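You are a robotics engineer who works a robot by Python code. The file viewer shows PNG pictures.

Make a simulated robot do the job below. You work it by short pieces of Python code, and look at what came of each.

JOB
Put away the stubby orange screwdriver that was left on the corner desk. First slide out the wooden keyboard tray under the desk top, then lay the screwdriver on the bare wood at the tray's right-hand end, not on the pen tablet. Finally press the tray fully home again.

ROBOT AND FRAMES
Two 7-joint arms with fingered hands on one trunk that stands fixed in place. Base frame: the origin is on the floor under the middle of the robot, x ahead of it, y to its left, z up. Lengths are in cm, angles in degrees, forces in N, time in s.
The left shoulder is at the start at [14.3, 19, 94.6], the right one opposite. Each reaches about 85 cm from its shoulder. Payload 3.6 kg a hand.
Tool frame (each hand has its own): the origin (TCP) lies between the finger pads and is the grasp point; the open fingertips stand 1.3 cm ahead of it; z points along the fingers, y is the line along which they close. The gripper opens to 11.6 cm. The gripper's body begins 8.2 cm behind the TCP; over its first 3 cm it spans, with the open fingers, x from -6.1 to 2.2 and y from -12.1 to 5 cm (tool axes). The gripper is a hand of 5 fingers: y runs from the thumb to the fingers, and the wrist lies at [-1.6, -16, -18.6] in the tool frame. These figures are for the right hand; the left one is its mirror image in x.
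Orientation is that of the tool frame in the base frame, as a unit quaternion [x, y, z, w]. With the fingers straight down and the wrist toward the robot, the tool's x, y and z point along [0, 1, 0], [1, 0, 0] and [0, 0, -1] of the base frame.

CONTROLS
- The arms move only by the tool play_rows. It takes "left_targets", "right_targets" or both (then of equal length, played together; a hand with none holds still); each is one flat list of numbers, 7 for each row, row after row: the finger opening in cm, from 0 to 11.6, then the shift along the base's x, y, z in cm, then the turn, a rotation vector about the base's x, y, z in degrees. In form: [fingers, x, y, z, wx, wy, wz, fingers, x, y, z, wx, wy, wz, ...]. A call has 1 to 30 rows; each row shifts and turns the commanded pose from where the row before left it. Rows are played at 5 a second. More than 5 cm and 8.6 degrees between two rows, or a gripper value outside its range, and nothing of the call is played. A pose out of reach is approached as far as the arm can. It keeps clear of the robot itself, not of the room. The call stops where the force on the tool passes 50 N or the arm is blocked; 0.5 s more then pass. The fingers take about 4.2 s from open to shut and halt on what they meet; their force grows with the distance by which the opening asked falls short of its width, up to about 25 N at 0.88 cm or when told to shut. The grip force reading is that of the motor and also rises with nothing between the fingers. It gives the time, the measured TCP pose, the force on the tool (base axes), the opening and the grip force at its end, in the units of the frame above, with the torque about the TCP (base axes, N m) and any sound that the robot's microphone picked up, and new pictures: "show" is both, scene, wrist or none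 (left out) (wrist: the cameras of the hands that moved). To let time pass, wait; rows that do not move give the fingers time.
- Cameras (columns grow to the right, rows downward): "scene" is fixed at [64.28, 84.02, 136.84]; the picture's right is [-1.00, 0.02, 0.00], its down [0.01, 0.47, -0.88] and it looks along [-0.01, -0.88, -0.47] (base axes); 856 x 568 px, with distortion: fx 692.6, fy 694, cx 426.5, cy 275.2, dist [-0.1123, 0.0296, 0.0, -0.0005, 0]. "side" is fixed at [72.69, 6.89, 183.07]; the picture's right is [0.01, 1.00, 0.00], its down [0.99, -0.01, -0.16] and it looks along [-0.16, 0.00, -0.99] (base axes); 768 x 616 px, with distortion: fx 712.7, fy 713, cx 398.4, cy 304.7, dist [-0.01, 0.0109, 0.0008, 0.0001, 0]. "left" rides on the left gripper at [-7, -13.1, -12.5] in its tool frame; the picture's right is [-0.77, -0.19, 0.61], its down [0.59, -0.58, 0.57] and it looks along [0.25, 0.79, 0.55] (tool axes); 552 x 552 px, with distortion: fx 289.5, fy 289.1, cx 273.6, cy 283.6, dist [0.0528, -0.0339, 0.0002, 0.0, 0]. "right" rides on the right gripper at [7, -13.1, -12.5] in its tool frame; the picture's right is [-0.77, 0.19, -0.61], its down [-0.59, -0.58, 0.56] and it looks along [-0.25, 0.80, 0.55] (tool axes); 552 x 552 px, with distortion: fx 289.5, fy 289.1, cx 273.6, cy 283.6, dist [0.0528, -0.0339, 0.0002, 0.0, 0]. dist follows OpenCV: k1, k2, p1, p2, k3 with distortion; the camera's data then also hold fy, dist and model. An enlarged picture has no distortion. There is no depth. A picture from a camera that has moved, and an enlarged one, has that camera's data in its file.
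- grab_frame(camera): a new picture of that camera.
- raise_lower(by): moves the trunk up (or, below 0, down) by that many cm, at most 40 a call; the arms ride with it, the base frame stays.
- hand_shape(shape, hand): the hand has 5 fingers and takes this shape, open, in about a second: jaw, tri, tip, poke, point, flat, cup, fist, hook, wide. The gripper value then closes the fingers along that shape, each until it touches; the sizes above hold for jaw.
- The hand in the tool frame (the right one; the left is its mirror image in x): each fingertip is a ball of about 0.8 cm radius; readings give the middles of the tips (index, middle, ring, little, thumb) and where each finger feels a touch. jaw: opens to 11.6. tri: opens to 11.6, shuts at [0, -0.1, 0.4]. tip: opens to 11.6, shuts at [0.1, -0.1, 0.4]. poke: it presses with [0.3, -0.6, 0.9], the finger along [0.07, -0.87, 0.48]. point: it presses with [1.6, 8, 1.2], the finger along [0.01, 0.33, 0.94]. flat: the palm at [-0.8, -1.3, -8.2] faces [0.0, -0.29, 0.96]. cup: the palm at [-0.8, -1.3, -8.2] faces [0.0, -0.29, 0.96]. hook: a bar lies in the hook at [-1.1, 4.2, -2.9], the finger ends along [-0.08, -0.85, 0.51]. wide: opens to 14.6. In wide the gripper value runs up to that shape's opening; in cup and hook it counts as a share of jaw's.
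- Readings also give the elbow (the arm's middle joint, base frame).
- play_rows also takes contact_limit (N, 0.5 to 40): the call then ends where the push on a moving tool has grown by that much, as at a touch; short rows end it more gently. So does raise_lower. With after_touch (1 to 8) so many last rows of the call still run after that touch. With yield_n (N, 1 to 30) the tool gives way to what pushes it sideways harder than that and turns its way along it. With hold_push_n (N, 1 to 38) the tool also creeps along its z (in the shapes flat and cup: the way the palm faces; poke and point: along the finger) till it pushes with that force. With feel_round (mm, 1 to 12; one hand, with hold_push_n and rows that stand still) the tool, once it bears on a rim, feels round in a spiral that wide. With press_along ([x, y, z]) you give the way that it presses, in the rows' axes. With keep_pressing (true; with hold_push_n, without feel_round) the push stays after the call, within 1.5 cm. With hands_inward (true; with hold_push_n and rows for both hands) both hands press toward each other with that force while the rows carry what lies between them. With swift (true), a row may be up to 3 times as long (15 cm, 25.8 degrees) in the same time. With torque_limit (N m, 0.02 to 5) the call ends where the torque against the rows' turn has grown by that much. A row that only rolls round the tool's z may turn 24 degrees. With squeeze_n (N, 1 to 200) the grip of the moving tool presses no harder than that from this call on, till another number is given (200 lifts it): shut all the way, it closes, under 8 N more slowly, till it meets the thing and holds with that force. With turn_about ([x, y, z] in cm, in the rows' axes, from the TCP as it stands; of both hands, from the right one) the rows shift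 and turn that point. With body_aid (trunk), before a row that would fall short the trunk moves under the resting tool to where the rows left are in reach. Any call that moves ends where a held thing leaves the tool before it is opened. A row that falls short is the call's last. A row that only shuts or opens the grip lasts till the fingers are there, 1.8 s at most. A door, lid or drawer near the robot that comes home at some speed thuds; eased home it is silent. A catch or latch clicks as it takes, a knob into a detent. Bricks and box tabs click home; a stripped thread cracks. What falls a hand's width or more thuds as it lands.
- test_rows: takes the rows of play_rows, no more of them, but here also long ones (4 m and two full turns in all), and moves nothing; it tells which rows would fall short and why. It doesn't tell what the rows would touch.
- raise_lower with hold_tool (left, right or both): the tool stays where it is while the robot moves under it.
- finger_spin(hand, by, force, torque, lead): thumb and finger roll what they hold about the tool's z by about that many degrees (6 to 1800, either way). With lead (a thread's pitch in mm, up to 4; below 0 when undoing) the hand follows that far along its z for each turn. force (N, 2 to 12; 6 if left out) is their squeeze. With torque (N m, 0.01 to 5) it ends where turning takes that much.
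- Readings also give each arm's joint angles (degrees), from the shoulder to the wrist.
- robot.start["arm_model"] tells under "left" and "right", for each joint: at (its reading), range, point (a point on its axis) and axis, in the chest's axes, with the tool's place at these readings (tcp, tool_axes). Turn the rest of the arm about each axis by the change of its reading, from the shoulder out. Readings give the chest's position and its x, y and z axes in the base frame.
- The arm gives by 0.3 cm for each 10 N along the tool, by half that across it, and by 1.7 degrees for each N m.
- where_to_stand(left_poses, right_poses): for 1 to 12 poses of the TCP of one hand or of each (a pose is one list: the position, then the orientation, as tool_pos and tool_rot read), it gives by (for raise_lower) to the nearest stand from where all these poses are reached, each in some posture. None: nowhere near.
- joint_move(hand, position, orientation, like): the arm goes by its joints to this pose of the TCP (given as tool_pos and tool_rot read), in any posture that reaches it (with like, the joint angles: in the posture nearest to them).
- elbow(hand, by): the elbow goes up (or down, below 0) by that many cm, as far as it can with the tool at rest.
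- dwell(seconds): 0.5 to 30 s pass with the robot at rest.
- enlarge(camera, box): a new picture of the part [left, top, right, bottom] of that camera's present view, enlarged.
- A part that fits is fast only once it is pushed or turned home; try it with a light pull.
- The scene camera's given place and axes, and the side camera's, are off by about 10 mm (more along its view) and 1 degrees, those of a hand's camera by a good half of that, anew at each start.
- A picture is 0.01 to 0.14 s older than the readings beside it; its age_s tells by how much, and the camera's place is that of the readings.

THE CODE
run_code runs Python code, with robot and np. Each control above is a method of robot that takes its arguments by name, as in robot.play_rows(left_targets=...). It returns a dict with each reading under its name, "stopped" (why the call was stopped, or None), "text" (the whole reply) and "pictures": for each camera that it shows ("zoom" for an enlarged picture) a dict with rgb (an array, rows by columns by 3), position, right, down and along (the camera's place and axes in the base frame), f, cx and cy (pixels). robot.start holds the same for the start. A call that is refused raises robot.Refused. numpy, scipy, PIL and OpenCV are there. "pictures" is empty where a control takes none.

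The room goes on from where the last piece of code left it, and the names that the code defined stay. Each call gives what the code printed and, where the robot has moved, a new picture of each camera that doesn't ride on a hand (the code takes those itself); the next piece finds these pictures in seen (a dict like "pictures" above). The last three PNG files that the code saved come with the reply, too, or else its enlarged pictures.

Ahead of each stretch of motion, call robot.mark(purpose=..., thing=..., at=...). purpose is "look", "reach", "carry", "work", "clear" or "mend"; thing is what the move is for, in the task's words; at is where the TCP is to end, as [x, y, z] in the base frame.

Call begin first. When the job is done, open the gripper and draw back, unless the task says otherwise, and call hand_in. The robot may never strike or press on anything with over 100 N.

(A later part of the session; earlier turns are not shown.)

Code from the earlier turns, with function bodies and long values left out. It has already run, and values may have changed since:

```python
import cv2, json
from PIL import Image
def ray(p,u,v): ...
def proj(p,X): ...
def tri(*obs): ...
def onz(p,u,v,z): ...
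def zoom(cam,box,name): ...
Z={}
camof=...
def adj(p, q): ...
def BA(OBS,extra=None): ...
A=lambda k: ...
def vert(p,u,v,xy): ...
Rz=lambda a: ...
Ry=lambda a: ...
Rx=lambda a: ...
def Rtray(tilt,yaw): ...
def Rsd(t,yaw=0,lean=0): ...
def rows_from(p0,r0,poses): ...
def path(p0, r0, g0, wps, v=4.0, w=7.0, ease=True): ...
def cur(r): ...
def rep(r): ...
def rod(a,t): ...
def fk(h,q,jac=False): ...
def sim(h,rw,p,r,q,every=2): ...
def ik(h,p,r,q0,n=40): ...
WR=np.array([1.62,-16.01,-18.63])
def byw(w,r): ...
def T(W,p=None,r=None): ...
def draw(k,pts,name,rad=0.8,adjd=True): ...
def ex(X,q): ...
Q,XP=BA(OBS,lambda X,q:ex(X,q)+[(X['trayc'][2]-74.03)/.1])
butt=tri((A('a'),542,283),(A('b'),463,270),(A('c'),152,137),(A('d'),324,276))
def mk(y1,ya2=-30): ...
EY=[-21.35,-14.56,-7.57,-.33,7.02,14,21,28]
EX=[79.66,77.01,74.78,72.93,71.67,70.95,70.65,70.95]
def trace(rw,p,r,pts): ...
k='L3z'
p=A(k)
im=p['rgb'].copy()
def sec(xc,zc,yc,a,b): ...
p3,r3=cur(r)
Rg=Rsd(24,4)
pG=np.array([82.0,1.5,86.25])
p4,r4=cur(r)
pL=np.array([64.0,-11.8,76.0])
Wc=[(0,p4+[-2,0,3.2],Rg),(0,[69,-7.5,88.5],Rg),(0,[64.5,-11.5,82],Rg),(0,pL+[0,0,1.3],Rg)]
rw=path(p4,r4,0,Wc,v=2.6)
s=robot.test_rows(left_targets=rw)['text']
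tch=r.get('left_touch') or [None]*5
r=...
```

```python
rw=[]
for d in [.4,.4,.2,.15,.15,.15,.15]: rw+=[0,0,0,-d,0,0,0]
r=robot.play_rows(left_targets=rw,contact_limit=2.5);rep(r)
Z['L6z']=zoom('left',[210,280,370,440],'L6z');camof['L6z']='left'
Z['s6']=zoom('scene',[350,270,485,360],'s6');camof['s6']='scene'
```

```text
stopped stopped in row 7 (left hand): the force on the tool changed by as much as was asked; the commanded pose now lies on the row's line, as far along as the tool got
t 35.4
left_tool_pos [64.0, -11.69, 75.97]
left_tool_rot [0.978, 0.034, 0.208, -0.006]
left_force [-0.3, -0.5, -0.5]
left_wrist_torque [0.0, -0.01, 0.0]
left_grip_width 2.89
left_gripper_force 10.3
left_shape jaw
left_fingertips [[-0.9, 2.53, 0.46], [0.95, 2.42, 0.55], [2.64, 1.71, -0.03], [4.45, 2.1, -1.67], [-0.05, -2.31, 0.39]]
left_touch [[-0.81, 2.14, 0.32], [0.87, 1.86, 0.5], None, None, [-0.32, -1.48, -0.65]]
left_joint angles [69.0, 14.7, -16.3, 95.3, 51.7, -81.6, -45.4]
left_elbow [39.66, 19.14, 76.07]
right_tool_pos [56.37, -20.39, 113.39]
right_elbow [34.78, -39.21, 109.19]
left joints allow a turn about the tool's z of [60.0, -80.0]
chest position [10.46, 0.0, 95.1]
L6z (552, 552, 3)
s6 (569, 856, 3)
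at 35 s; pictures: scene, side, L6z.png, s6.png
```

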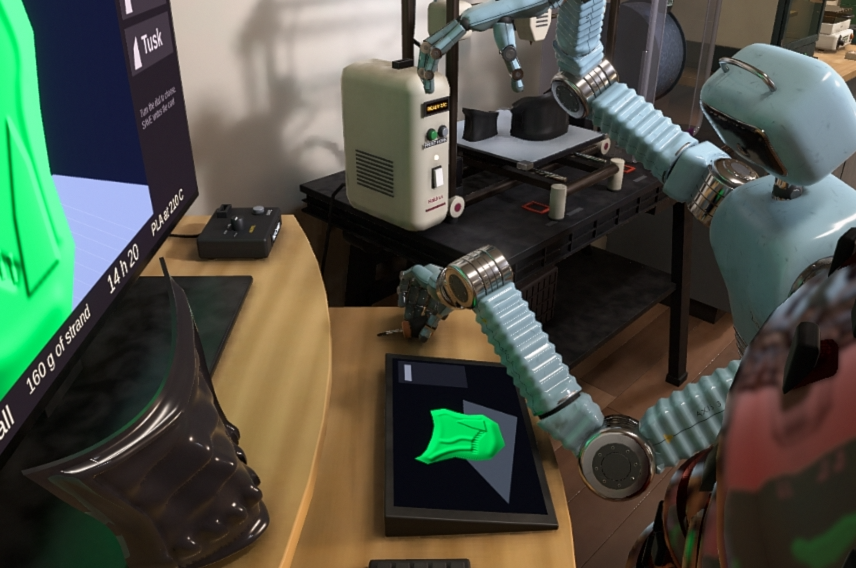

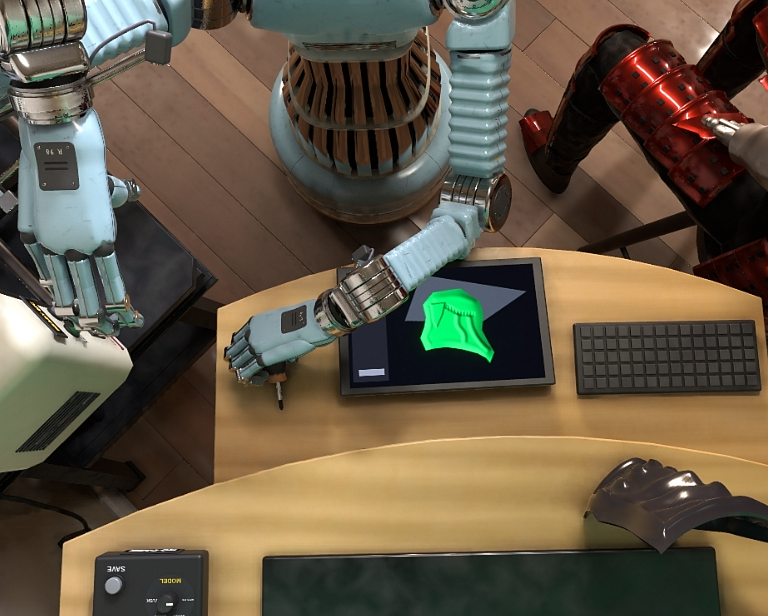

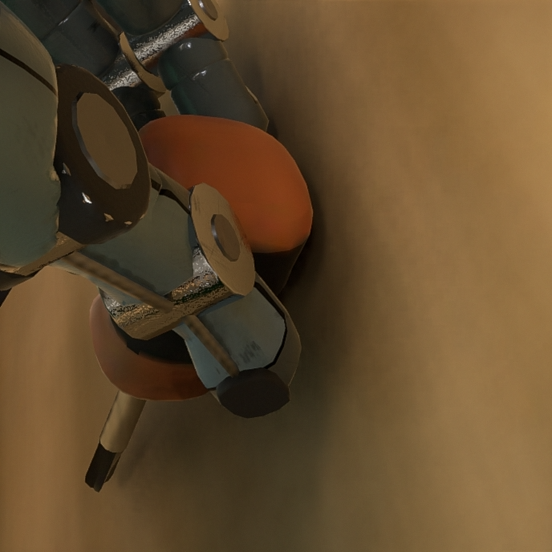

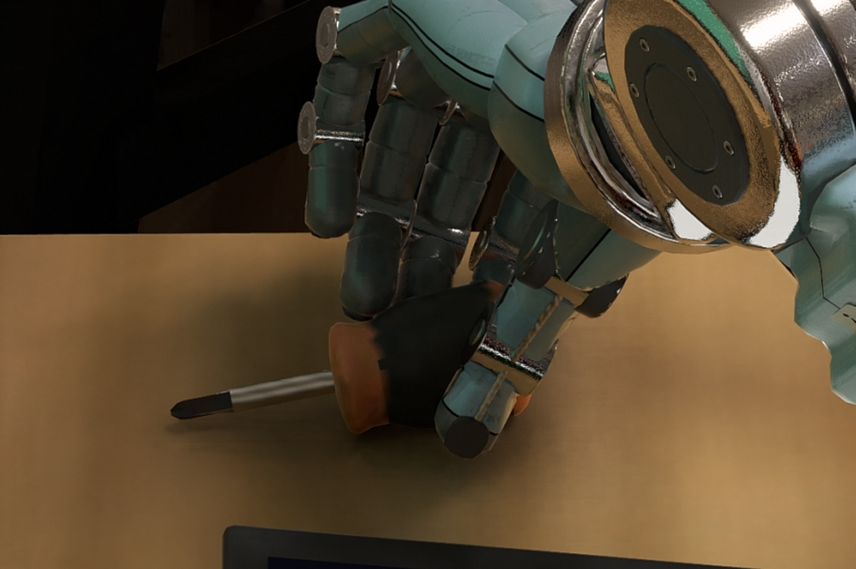

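```python
p6,r6=cur(r)
def mkp(t,yaw,y=-10.5):
    xe=np.interp(y,EY,EX)-24
    Rp=Rsd(t,yaw)
    return [(5.8,p6+[-.8,0,4.2],Rg),(3,[55,y-.5,80.5],Rsd((t+24)/2,(yaw+4)/2)),(0.0,[xe-3.2,y,77.5],Rsd(t-7,yaw)),(0,[xe-3.4,y,73.2],Rp)],Rp,xe
for t,yaw,y in [(78,8,-10.5),(78,0,-10.5),(70,5,-10.5),(70,5,-8),(78,12,-8),(70,-10,-10.5)]:
    Wp,Rp,xe=mkp(t,yaw,y)
    rw=path(p6,r6,5.8,Wp,v=2.6,w=6)+[0,5,0,0,0,0,0]*5+[0,2,0,0,0,0,0]
    print(t,yaw,y,len(rw)//7,robot.test_rows(left_targets=rw)['text'].split('\n')[0][:170],'wrist',Wp[-1][1]+Rp.apply(WR))
```

```text
78 8 -10.5 20 every row is in reach wrist [28.37  2.86 78.66]
78 0 -10.5 20 every row is in reach wrist [30.43  5.51 78.66]
70 5 -10.5 18 every row is in reach wrist [30.03  3.97 81.09]
70 5 -8 19 left hand would fall short: row 9, 10 (row 9: joint 4 at its end (1 is at the shoulder); short by 0.8 cm and 1.0 degrees; another posture of the arm reaches the last pose wrist [29.23  6.47 81.09]
78 12 -8 20 left hand would fall short: row 10, 11 (row 10: joint 4 at its end (1 is at the shoulder); short by 1.5 cm and 3.0 degrees; another posture of the arm reaches the last po wrist [26.69  3.94 78.66]
70 -10 -10.5 19 every row is in reach wrist [34.4   8.21 81.09]
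at 35 s; pictures: scene, side
```

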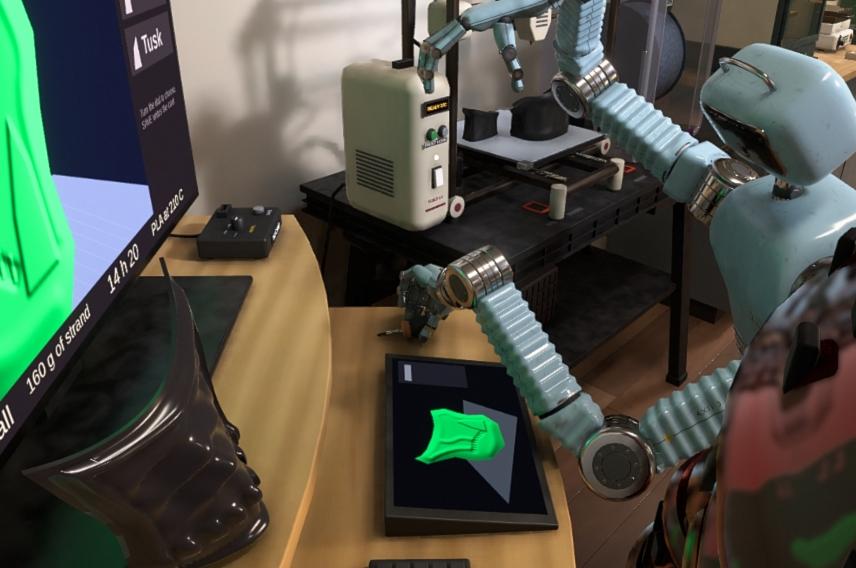

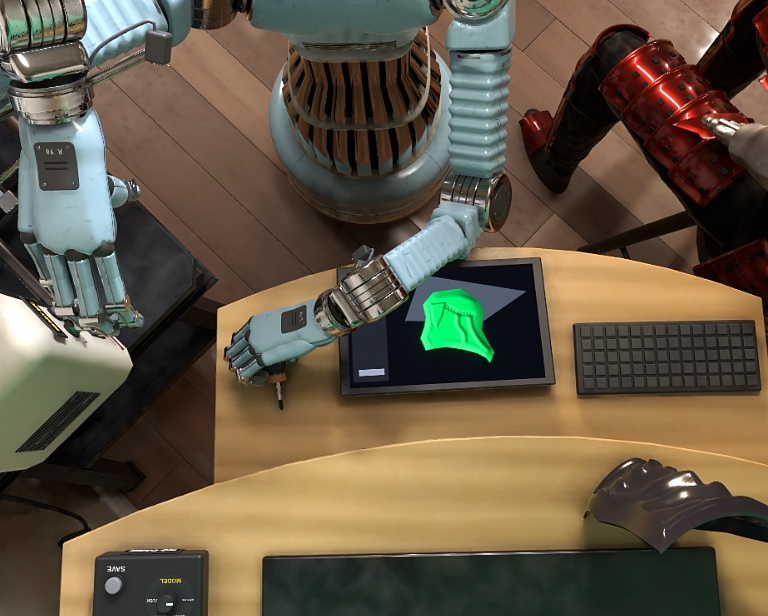

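```python
Wp,Rp,xe=mkp(76,3,-10.5);Wp[-1]=(0,[xe-3.4,-10.5,72.8],Rp)
rw=path(p6,r6,5.8,Wp,v=2.4,w=5.5)
print(np.c_[np.array(rw).reshape(-1,7)[:,0],p6+np.cumsum(np.array(rw).reshape(-1,7)[:,1:4],0)])
rw=[4.2,0,0,0,0,0,0, 5.8,0,0,0,0,0,0]+rw
s=robot.test_rows(left_targets=rw)['text'];print(s);assert s.startswith('every')
robot.mark(purpose='clear',thing='stubby orange screwdriver',at=[float(x) for x in Wp[0][1]])
r=robot.play_rows(left_targets=rw[:35]);print(r['stopped'],r['left_tool_pos'],r['left_grip_width'],r.get('left_touch'),[l for l in r['text'].split('\n') if not l.startswith(('left','right','chest','trunk'))])
if r['stopped'] is None and not r.get('left_touch'):
    robot.mark(purpose='reach',thing='keyboard tray',at=[float(x) for x in Wp[-1][1]])
    r=robot.play_rows(left_targets=rw[35:],show='wrist')
    Image.fromarray(r['pictures']['left']['rgb']).resize((1104,1104),Image.LANCZOS).save('L7.png')
rep(r)
Z['a7']=zoom('side',[170,240,470,480],'a7');camof['a7']='side'
Z['s7']=zoom('scene',[360,270,570,410],'s7');camof['s7']='scene'
```

```text
[[  5.8   63.94 -11.69  77.03]
 [  5.8   63.63 -11.69  79.18]
 [  5.64  62.99 -11.69  80.21]
 [  5.06  61.78 -11.61  80.33]
 [  4.48  60.05 -11.46  80.42]
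 [  3.9   58.05 -11.27  80.47]
 [  3.32  56.04 -11.09  80.5 ]
 [  2.63  54.14 -10.93  80.43]
 [  1.78  51.81 -10.75  79.86]
 [  0.93  49.67 -10.58  78.86]
 [  0.08  48.54 -10.5   77.62]
 [  0.    48.38 -10.5   75.78]
 [  0.    48.32 -10.5   73.8 ]
 [  0.    48.31 -10.5   72.8 ]]
every row is in reach
left fingertips at the last pose, as now bent (base frame): [[48.6, -13.0, 71.7], [49.1, -12.8, 73.6], [48.9, -12.3, 75.4], [47.8, -12.6, 77.4], [48.5, -8.2, 72.6]]
None [62.74, -11.72, 80.16] 5.71 None ['t: 37.7']
stopped None
t 40.4
left_tool_pos [48.27, -10.41, 72.91]
left_tool_rot [0.788, 0.022, 0.615, -0.016]
left_force [0.6, -0.5, 0.1]
left_wrist_torque [-0.02, -0.04, 0.0]
left_grip_width 0.0
left_gripper_force 5.3
left_shape jaw
left_fingertips [[-0.81, 0.32, 0.33], [0.89, 0.41, 0.36], [2.65, 0.53, -0.08], [4.37, 0.73, -1.69], [-0.01, -0.63, 0.28]]
left_joint angles [19.6, 13.6, -40.4, 138.3, 0.5, -48.3, -71.3]
left_elbow [15.05, 24.08, 63.49]
right_tool_pos [56.36, -20.39, 113.39]
right_elbow [34.78, -39.21, 109.19]
left joints allow a turn about the tool's z of [130.0, -40.0]
chest position [10.44, 0.0, 95.13]
a7 (614, 768, 3)
s7 (569, 856, 3)
at 41 s; pictures: scene, side, L7.png, a7.png, s7.png
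```

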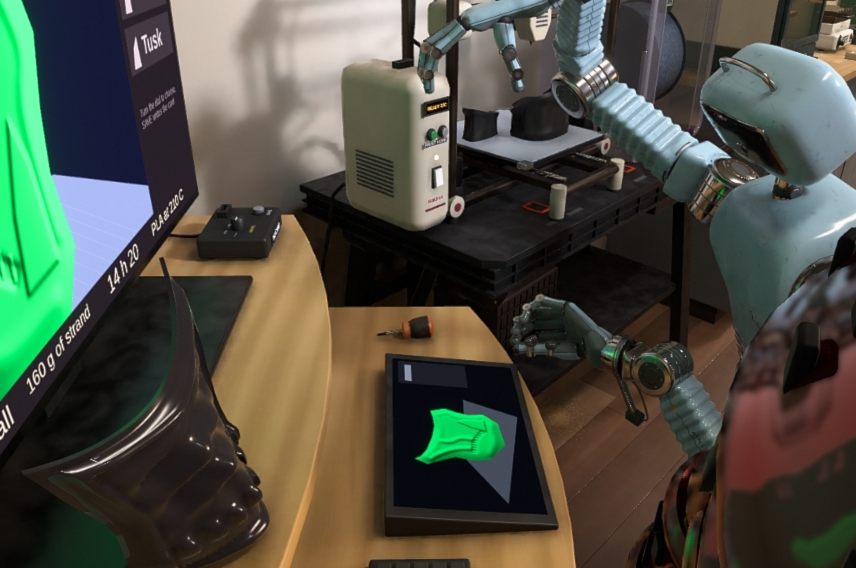

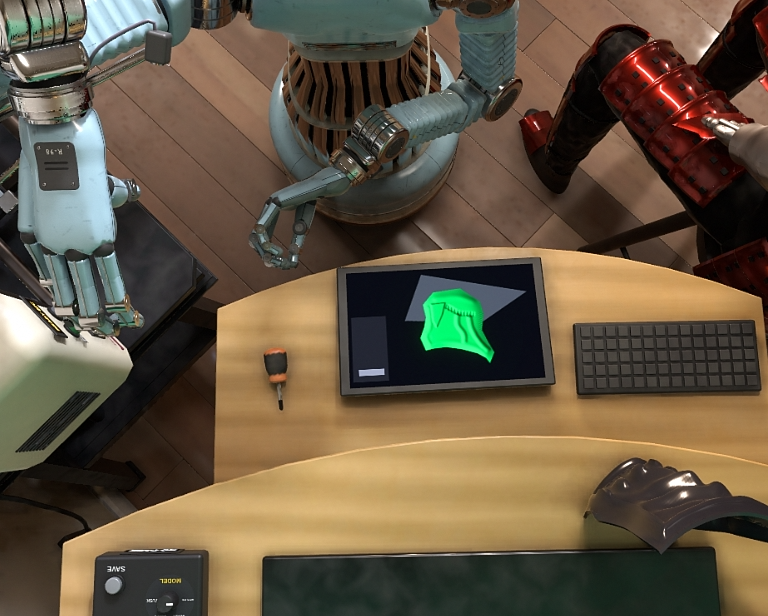

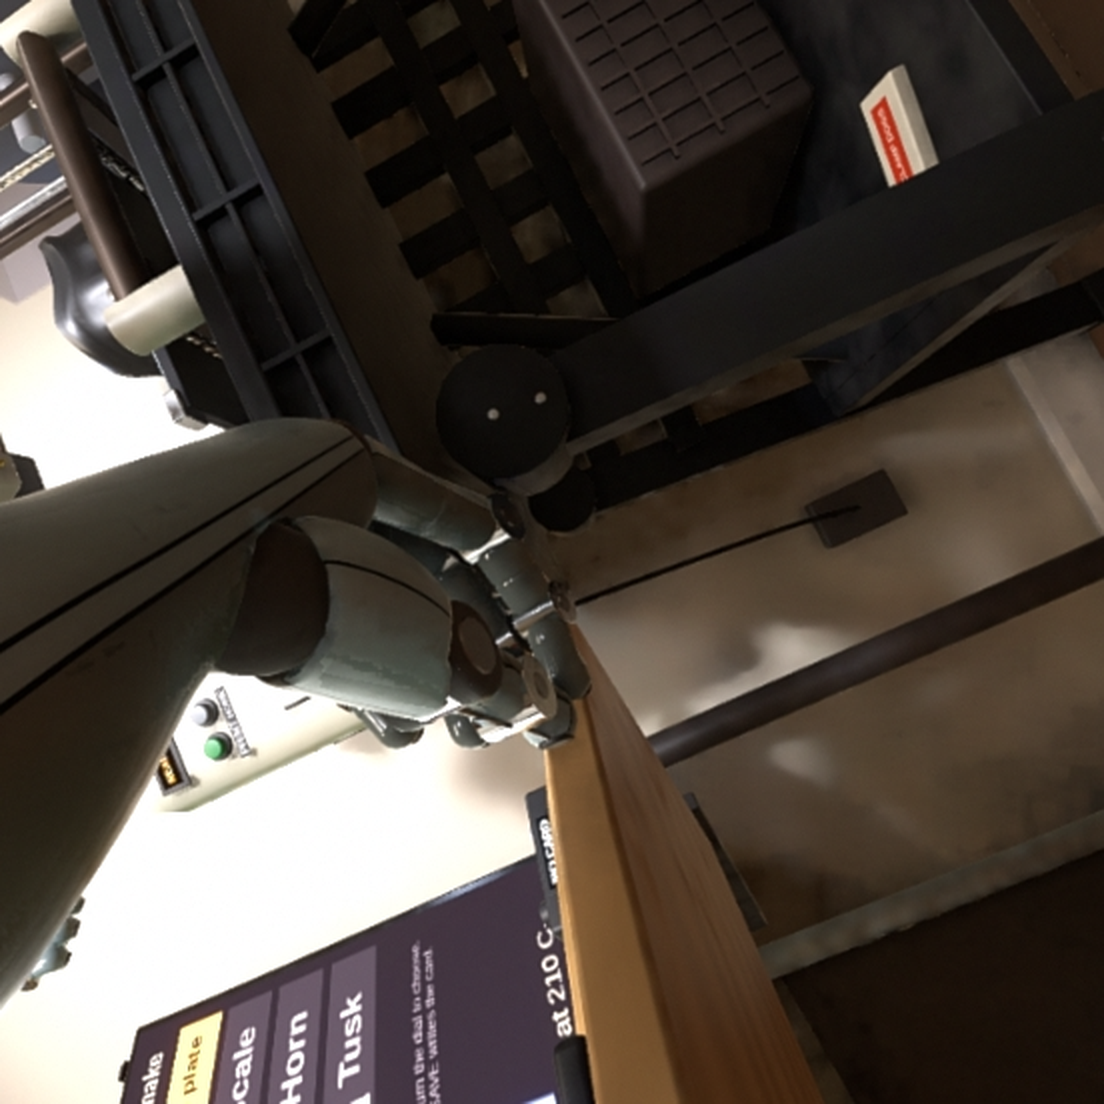

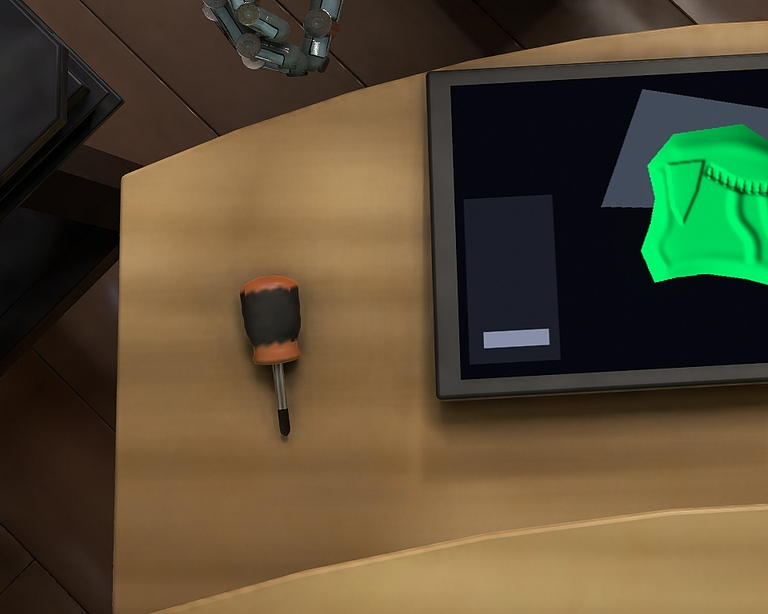

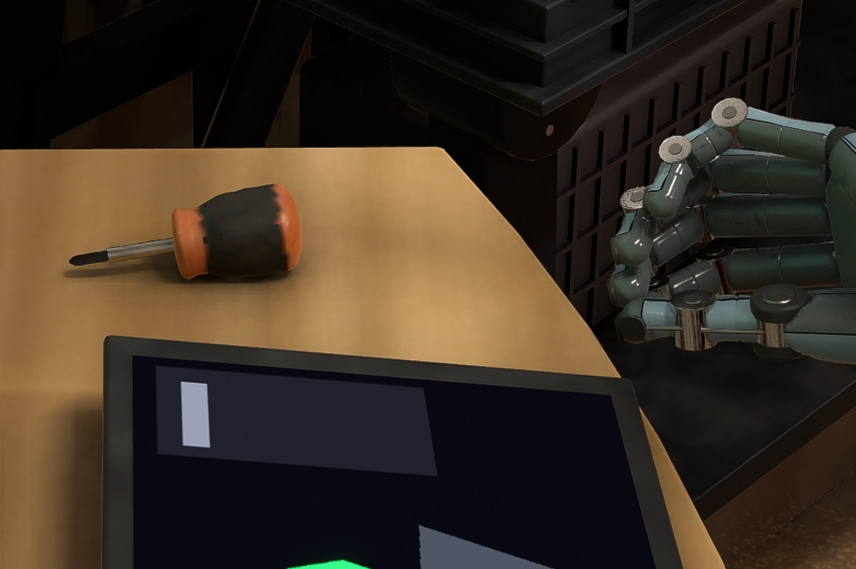

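```python
steps=[.6,.7,.5,.5,.7,.9]+[1.2]*14+[1.0,.7,.5]
print(sum(steps))
rw=[]
for d in steps: rw+=[0,d,0,0,0,0,0]
s=robot.test_rows(left_targets=rw)['text'];print(s);assert s.startswith('every')
robot.mark(purpose='work',thing='keyboard tray',at=[74.3,-10.4,72.9])
r=robot.play_rows(left_targets=rw);rep(r);print([l for l in r['text'].split('\n') if not l.startswith(('left','right','chest','trunk'))])
Z['a8']=zoom('side',[190,380,430,580],'a8');camof['a8']='side'
Z['c8']=zoom('right',[50,190,230,370],'c8');camof['c8']='right'
```

```text
22.9
every row is in reach
left fingertips at the last pose, as now bent (base frame): [[71.3, -10.8, 71.7], [71.8, -10.9, 73.5], [71.7, -11.0, 75.3], [70.6, -11.2, 77.4], [71.3, -9.9, 72.7]]
stopped None
t 45.6
left_tool_pos [70.92, -10.66, 72.89]
left_tool_rot [0.789, 0.022, 0.614, -0.017]
left_force [-3.7, -0.4, -0.8]
left_wrist_torque [0.01, -0.02, -0.02]
left_grip_width 0.0
left_gripper_force 10.1
left_shape jaw
left_fingertips [[-0.95, 0.39, 0.55], [0.89, 0.38, 0.3], [2.65, 0.53, -0.08], [4.37, 0.73, -1.69], [0.0, -0.6, 0.22]]
left_touch [None, [1.02, -0.05, 0.81], None, None, None]
left_joint angles [53.1, 20.9, -30.8, 98.0, 27.2, -31.7, -71.2]
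left_elbow [33.31, 24.74, 70.22]
right_tool_pos [56.33, -20.41, 113.42]
right_elbow [34.73, -38.69, 109.35]
left joints allow a turn about the tool's z of [130.0, -90.0]
chest position [10.45, 0.0, 95.07]
['t: 45.6']
a8 (614, 768, 3)
c8 (552, 552, 3)
at 46 s; pictures: scene, side, a8.png, c8.png
```

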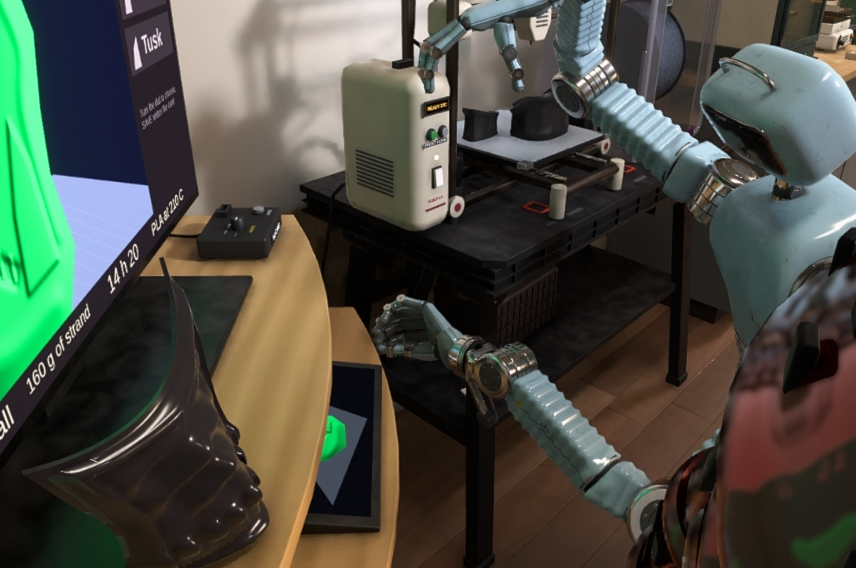

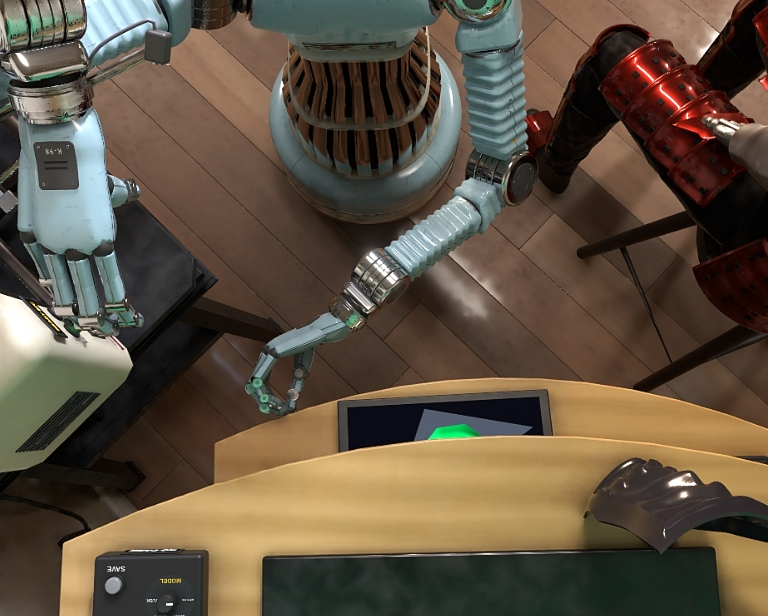

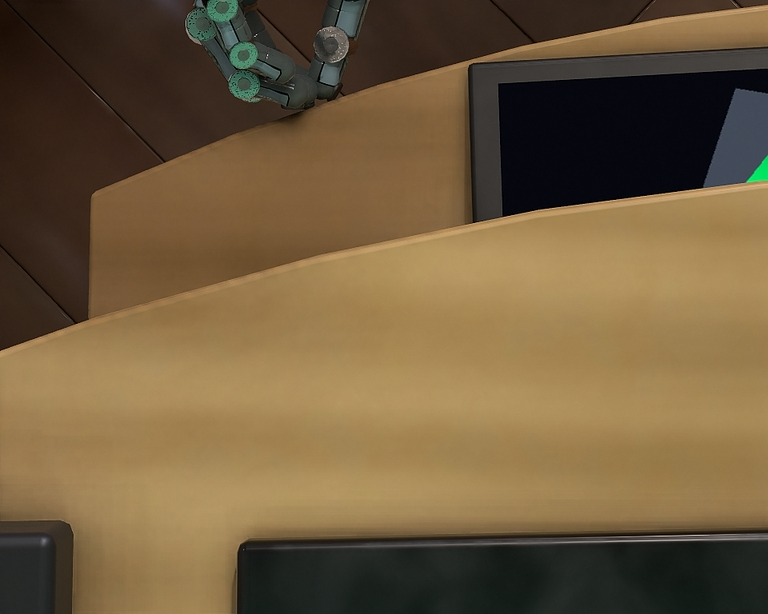

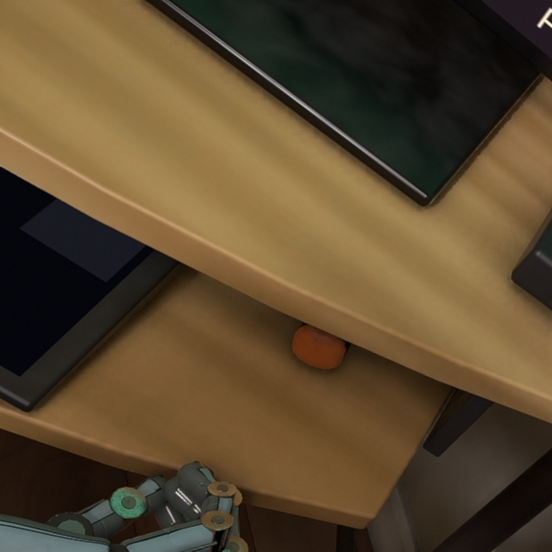

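```python
rw=[]
for d in [.5]*5+[.3,.3,.25,.25,.2,.2,.2,.2,.2]: rw+=[0,d,0,0,0,0,0]
r=robot.play_rows(left_targets=rw,contact_limit=10);rep(r);print([l for l in r['text'].split('\n') if not l.startswith(('left','right','chest','trunk'))])
Z['a9']=zoom('side',[190,380,430,580],'a9');camof['a9']='side'
Z['g9']=zoom('side',[400,360,640,552],'g9');camof['g9']='side'
Z['c9']=zoom('right',[50,190,230,370],'c9');camof['c9']='right'
def edge(im,u,v0,v1):
    col=im[v0:v1,u-3:u+4].astype(float).mean((1,2));g=np.diff(col);i=g.argmax();w=g[i-1:i+2];return v0+i+.5+(w[2]-w[0])/w.sum()
for u in (220,300,500,600):print(u,edge(Z['g']['rgb'],u,80,160),edge(Z['g9']['rgb'],u,80,160))
```

```text
stopped stopped in row 13 (left hand): the force on the tool changed by as much as was asked; the commanded pose now lies on the row's line, as far along as the tool got
t 48.8
left_tool_pos [74.53, -10.7, 72.76]
left_tool_rot [0.788, 0.021, 0.615, -0.016]
left_force [-5.3, -1.8, 0.3]
left_wrist_torque [0.03, -0.06, 0.0]
left_grip_width 0.0
left_gripper_force 10.1
left_shape jaw
left_fingertips [[-0.77, 0.37, 0.46], [1.01, 0.46, 0.31], [2.65, 0.53, -0.08], [4.37, 0.73, -1.69], [0.0, -0.41, 0.12]]
left_touch [None, [1.09, -0.07, 0.72], None, None, None]
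left_joint angles [58.6, 22.1, -32.4, 89.1, 33.7, -26.8, -74.2]
left_elbow [35.97, 24.25, 72.46]
right_tool_pos [56.35, -20.38, 113.41]
right_elbow [34.71, -39.28, 109.18]
left joints allow a turn about the tool's z of [110.0, -100.0]
chest position [10.51, 0.01, 95.08]
['t: 48.8', "stopped in row 13 (left hand): the force on the tool changed by as much as was asked; the commanded pose now lies on the row's line, as far along as the tool got"]
a9 (614, 768, 3)
g9 (614, 768, 3)
c9 (552, 552, 3)
220 132.96550652579242 132.96967821782178
300 128.3413433700058 128.38703563305535
500 135.15056360708536 135.20841361592807
600 143.88985507246377 143.95127974854063
at 49 s; pictures: scene, side, a9.png, g9.png, c9.png
```

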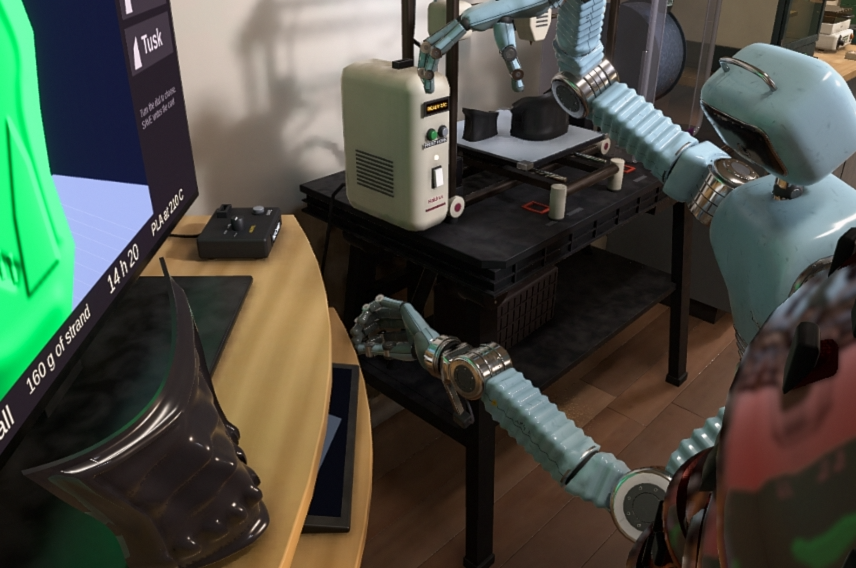

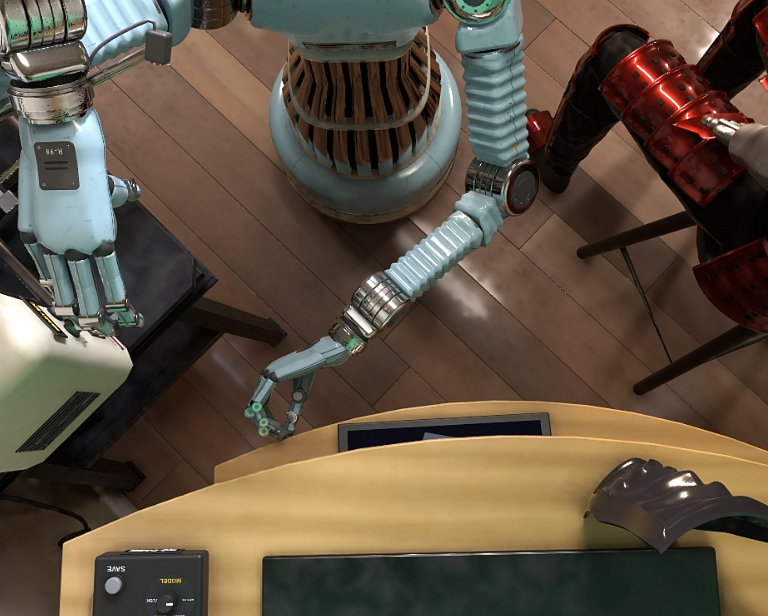

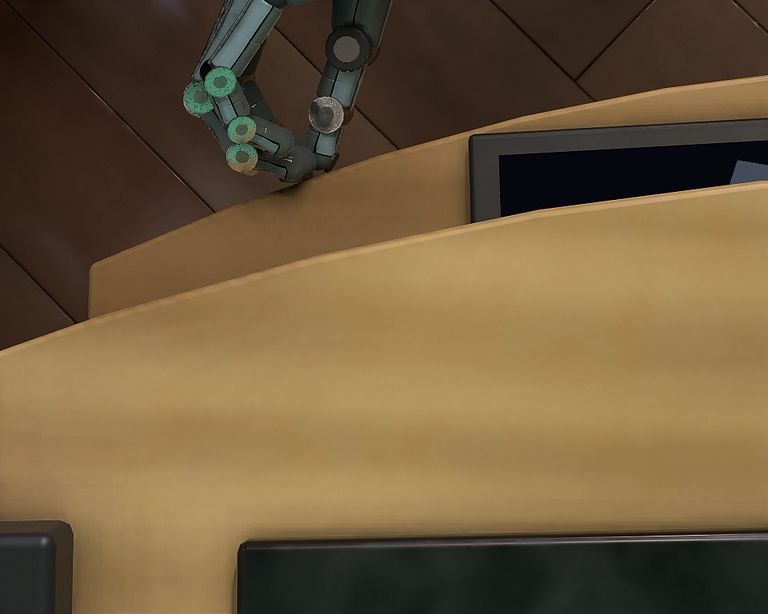

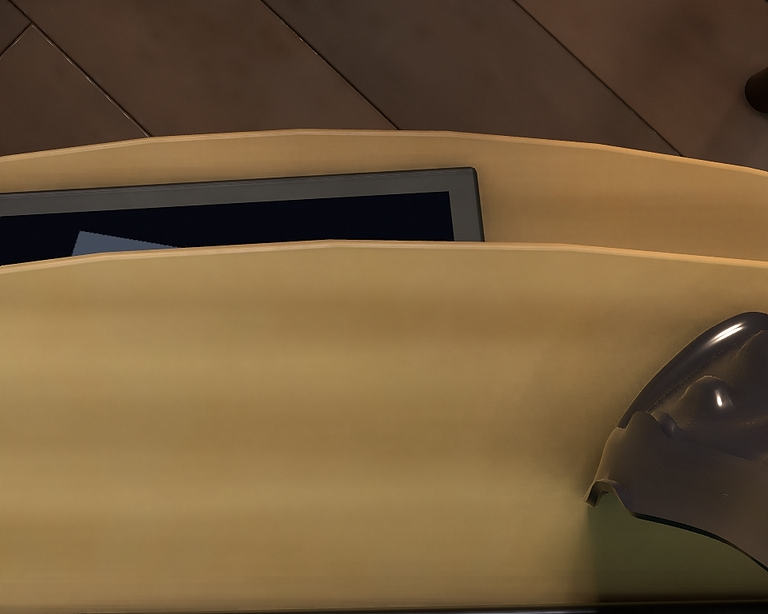

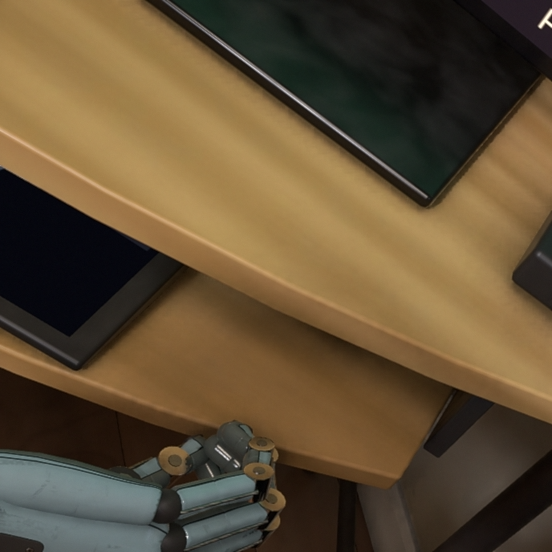

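```python
p9,r9=cur(r)
rw=path(p9,r9,0,[(0,p9+[-2.5,0,0],r9),(11.6,[65,-8,77],r9),(11.6,[60,-6,81],r9)],v=2.0)
s=robot.test_rows(left_targets=rw)['text'];print(s);assert s.startswith('every')
robot.mark(purpose='clear',thing='keyboard tray',at=[60,-6,81])
r=robot.play_rows(left_targets=rw+[11.6,0,0,0,0,0,0],show='wrist');rep(r);print([l for l in r['text'].split('\n') if not l.startswith(('left','right','chest','trunk'))])
Z['L10']=r['pictures']['left'];camof['L10']='left'
print('expected butt px',proj(A('L10'),onz(A('a7'),268,276,76)+[24,0,0])*2)
Z['g10']=zoom('side',[400,360,640,552],'g10')
for u in (220,300,500,600):print(u,edge(Z['g']['rgb'],u,80,160),edge(Z['g10']['rgb'],u,80,160))
Image.fromarray(Z['L10']['rgb']).resize((1104,1104),Image.LANCZOS).save('L10.png')
```

```text
every row is in reach
left fingertips at the last pose, as now bent (base frame): [[60.5, -6.2, 80.0], [60.7, -6.2, 81.8], [60.7, -6.3, 83.6], [59.6, -6.5, 85.6], [60.2, -5.4, 80.9]]
stopped None
t 51.4
left_tool_pos [60.07, -5.97, 80.8]
left_tool_rot [0.789, 0.021, 0.614, -0.017]
left_force [-0.2, 0.1, 0.3]
left_wrist_torque [0.0, -0.03, -0.01]
left_grip_width 11.57
left_gripper_force 0.1
left_shape jaw
left_fingertips [[-0.94, 6.52, 0.51], [1.0, 6.58, 0.57], [2.75, 6.54, 0.01], [4.37, 6.58, -2.02], [-0.05, -6.73, 0.42]]
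left_joint angles [44.7, 26.0, -24.4, 130.8, 24.2, -54.6, -63.2]
left_elbow [29.89, 28.36, 68.99]
right_tool_pos [56.38, -20.34, 113.4]
right_elbow [34.71, -38.98, 109.33]
left joints allow a turn about the tool's z of [150.0, -60.0]
chest position [10.54, 0.03, 95.03]
['t: 51.4']
expected butt px [[742.67 794.76]]
g10 (614, 768, 3)
220 132.96550652579242 133.0143504531722
300 128.3413433700058 128.41787439613526
500 135.15056360708536 135.23708920187792
600 143.88985507246377 143.94245647969052
at 51 s; pictures: scene, side, g10.png, L10.png
```

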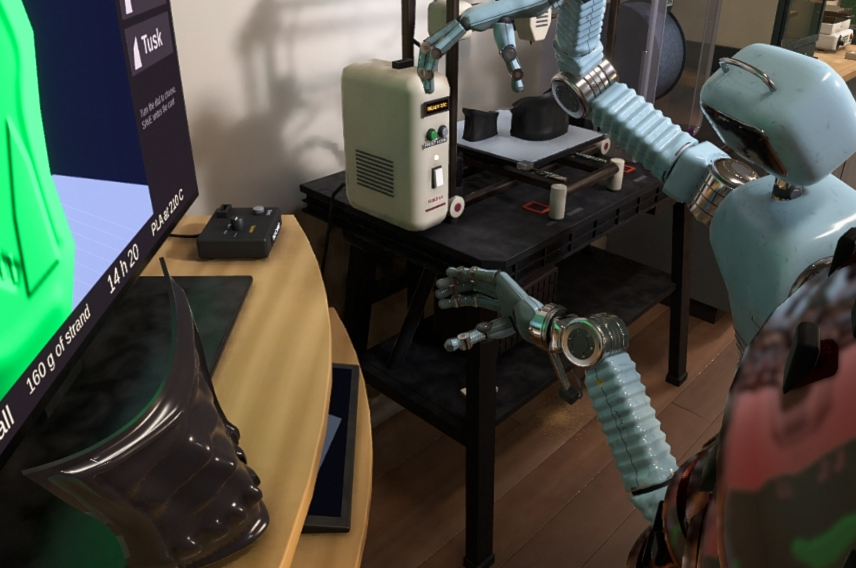

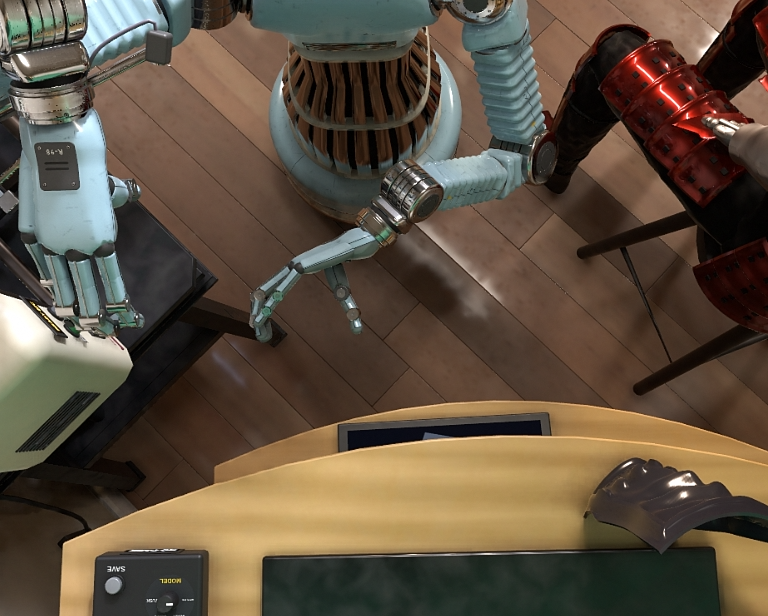

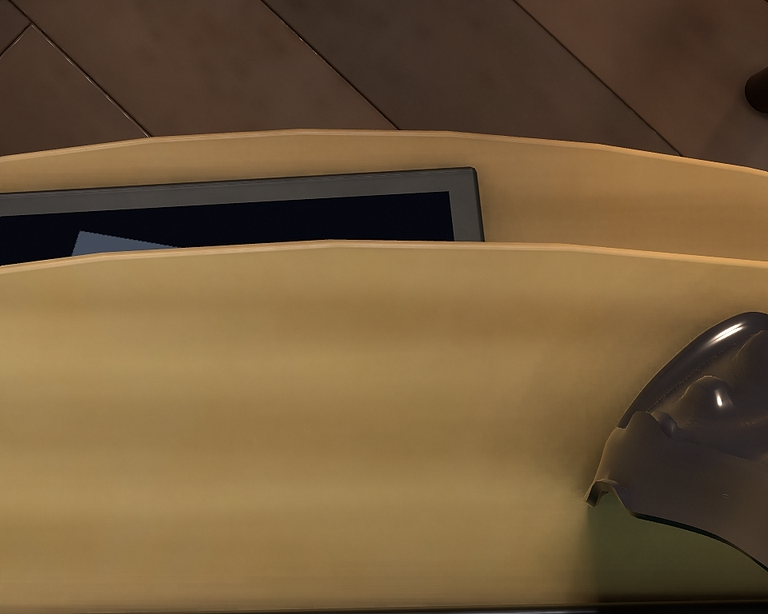

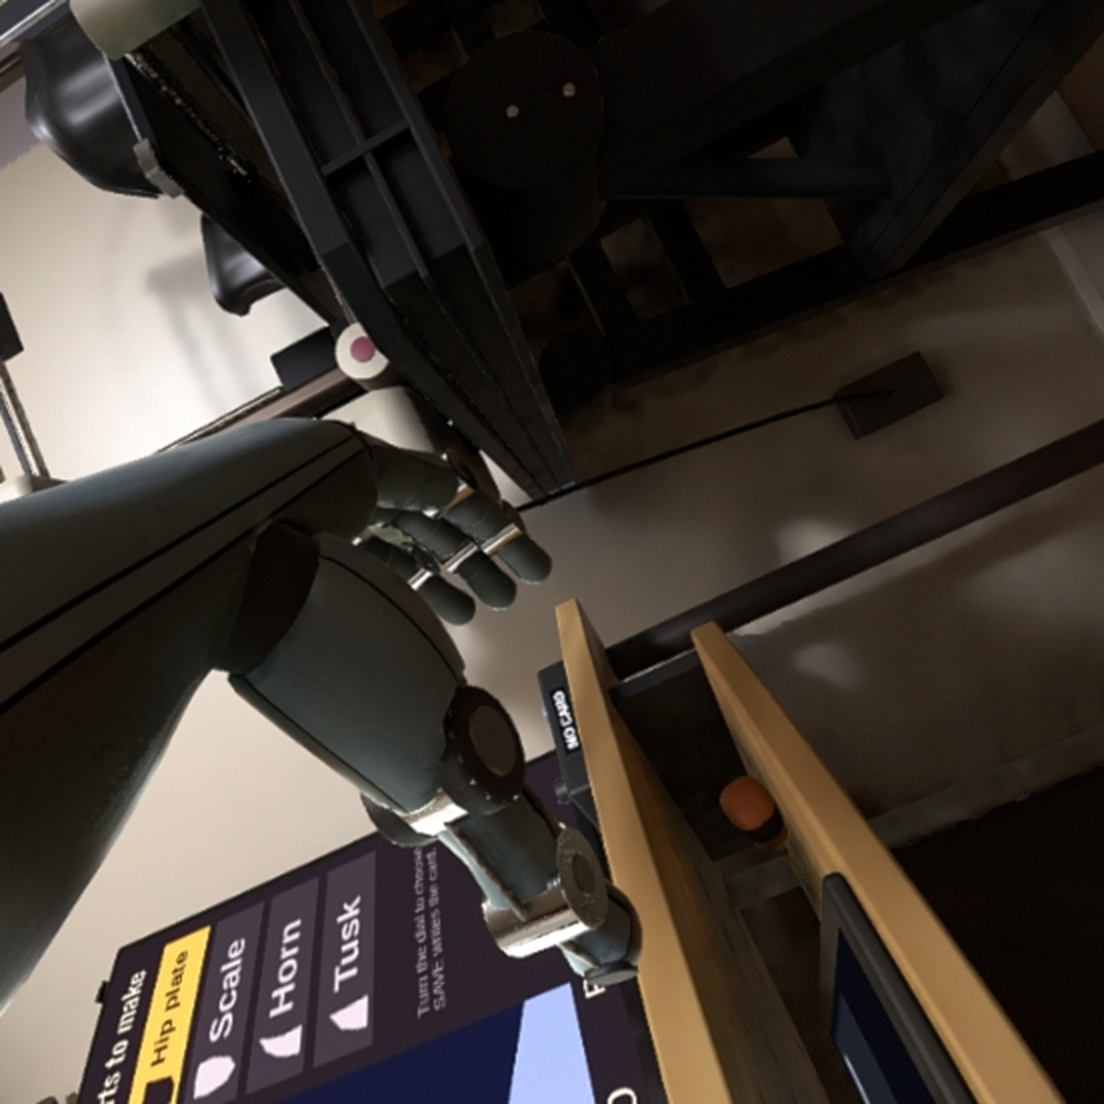

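Request:
hand_in()

```text
Handed in.
```

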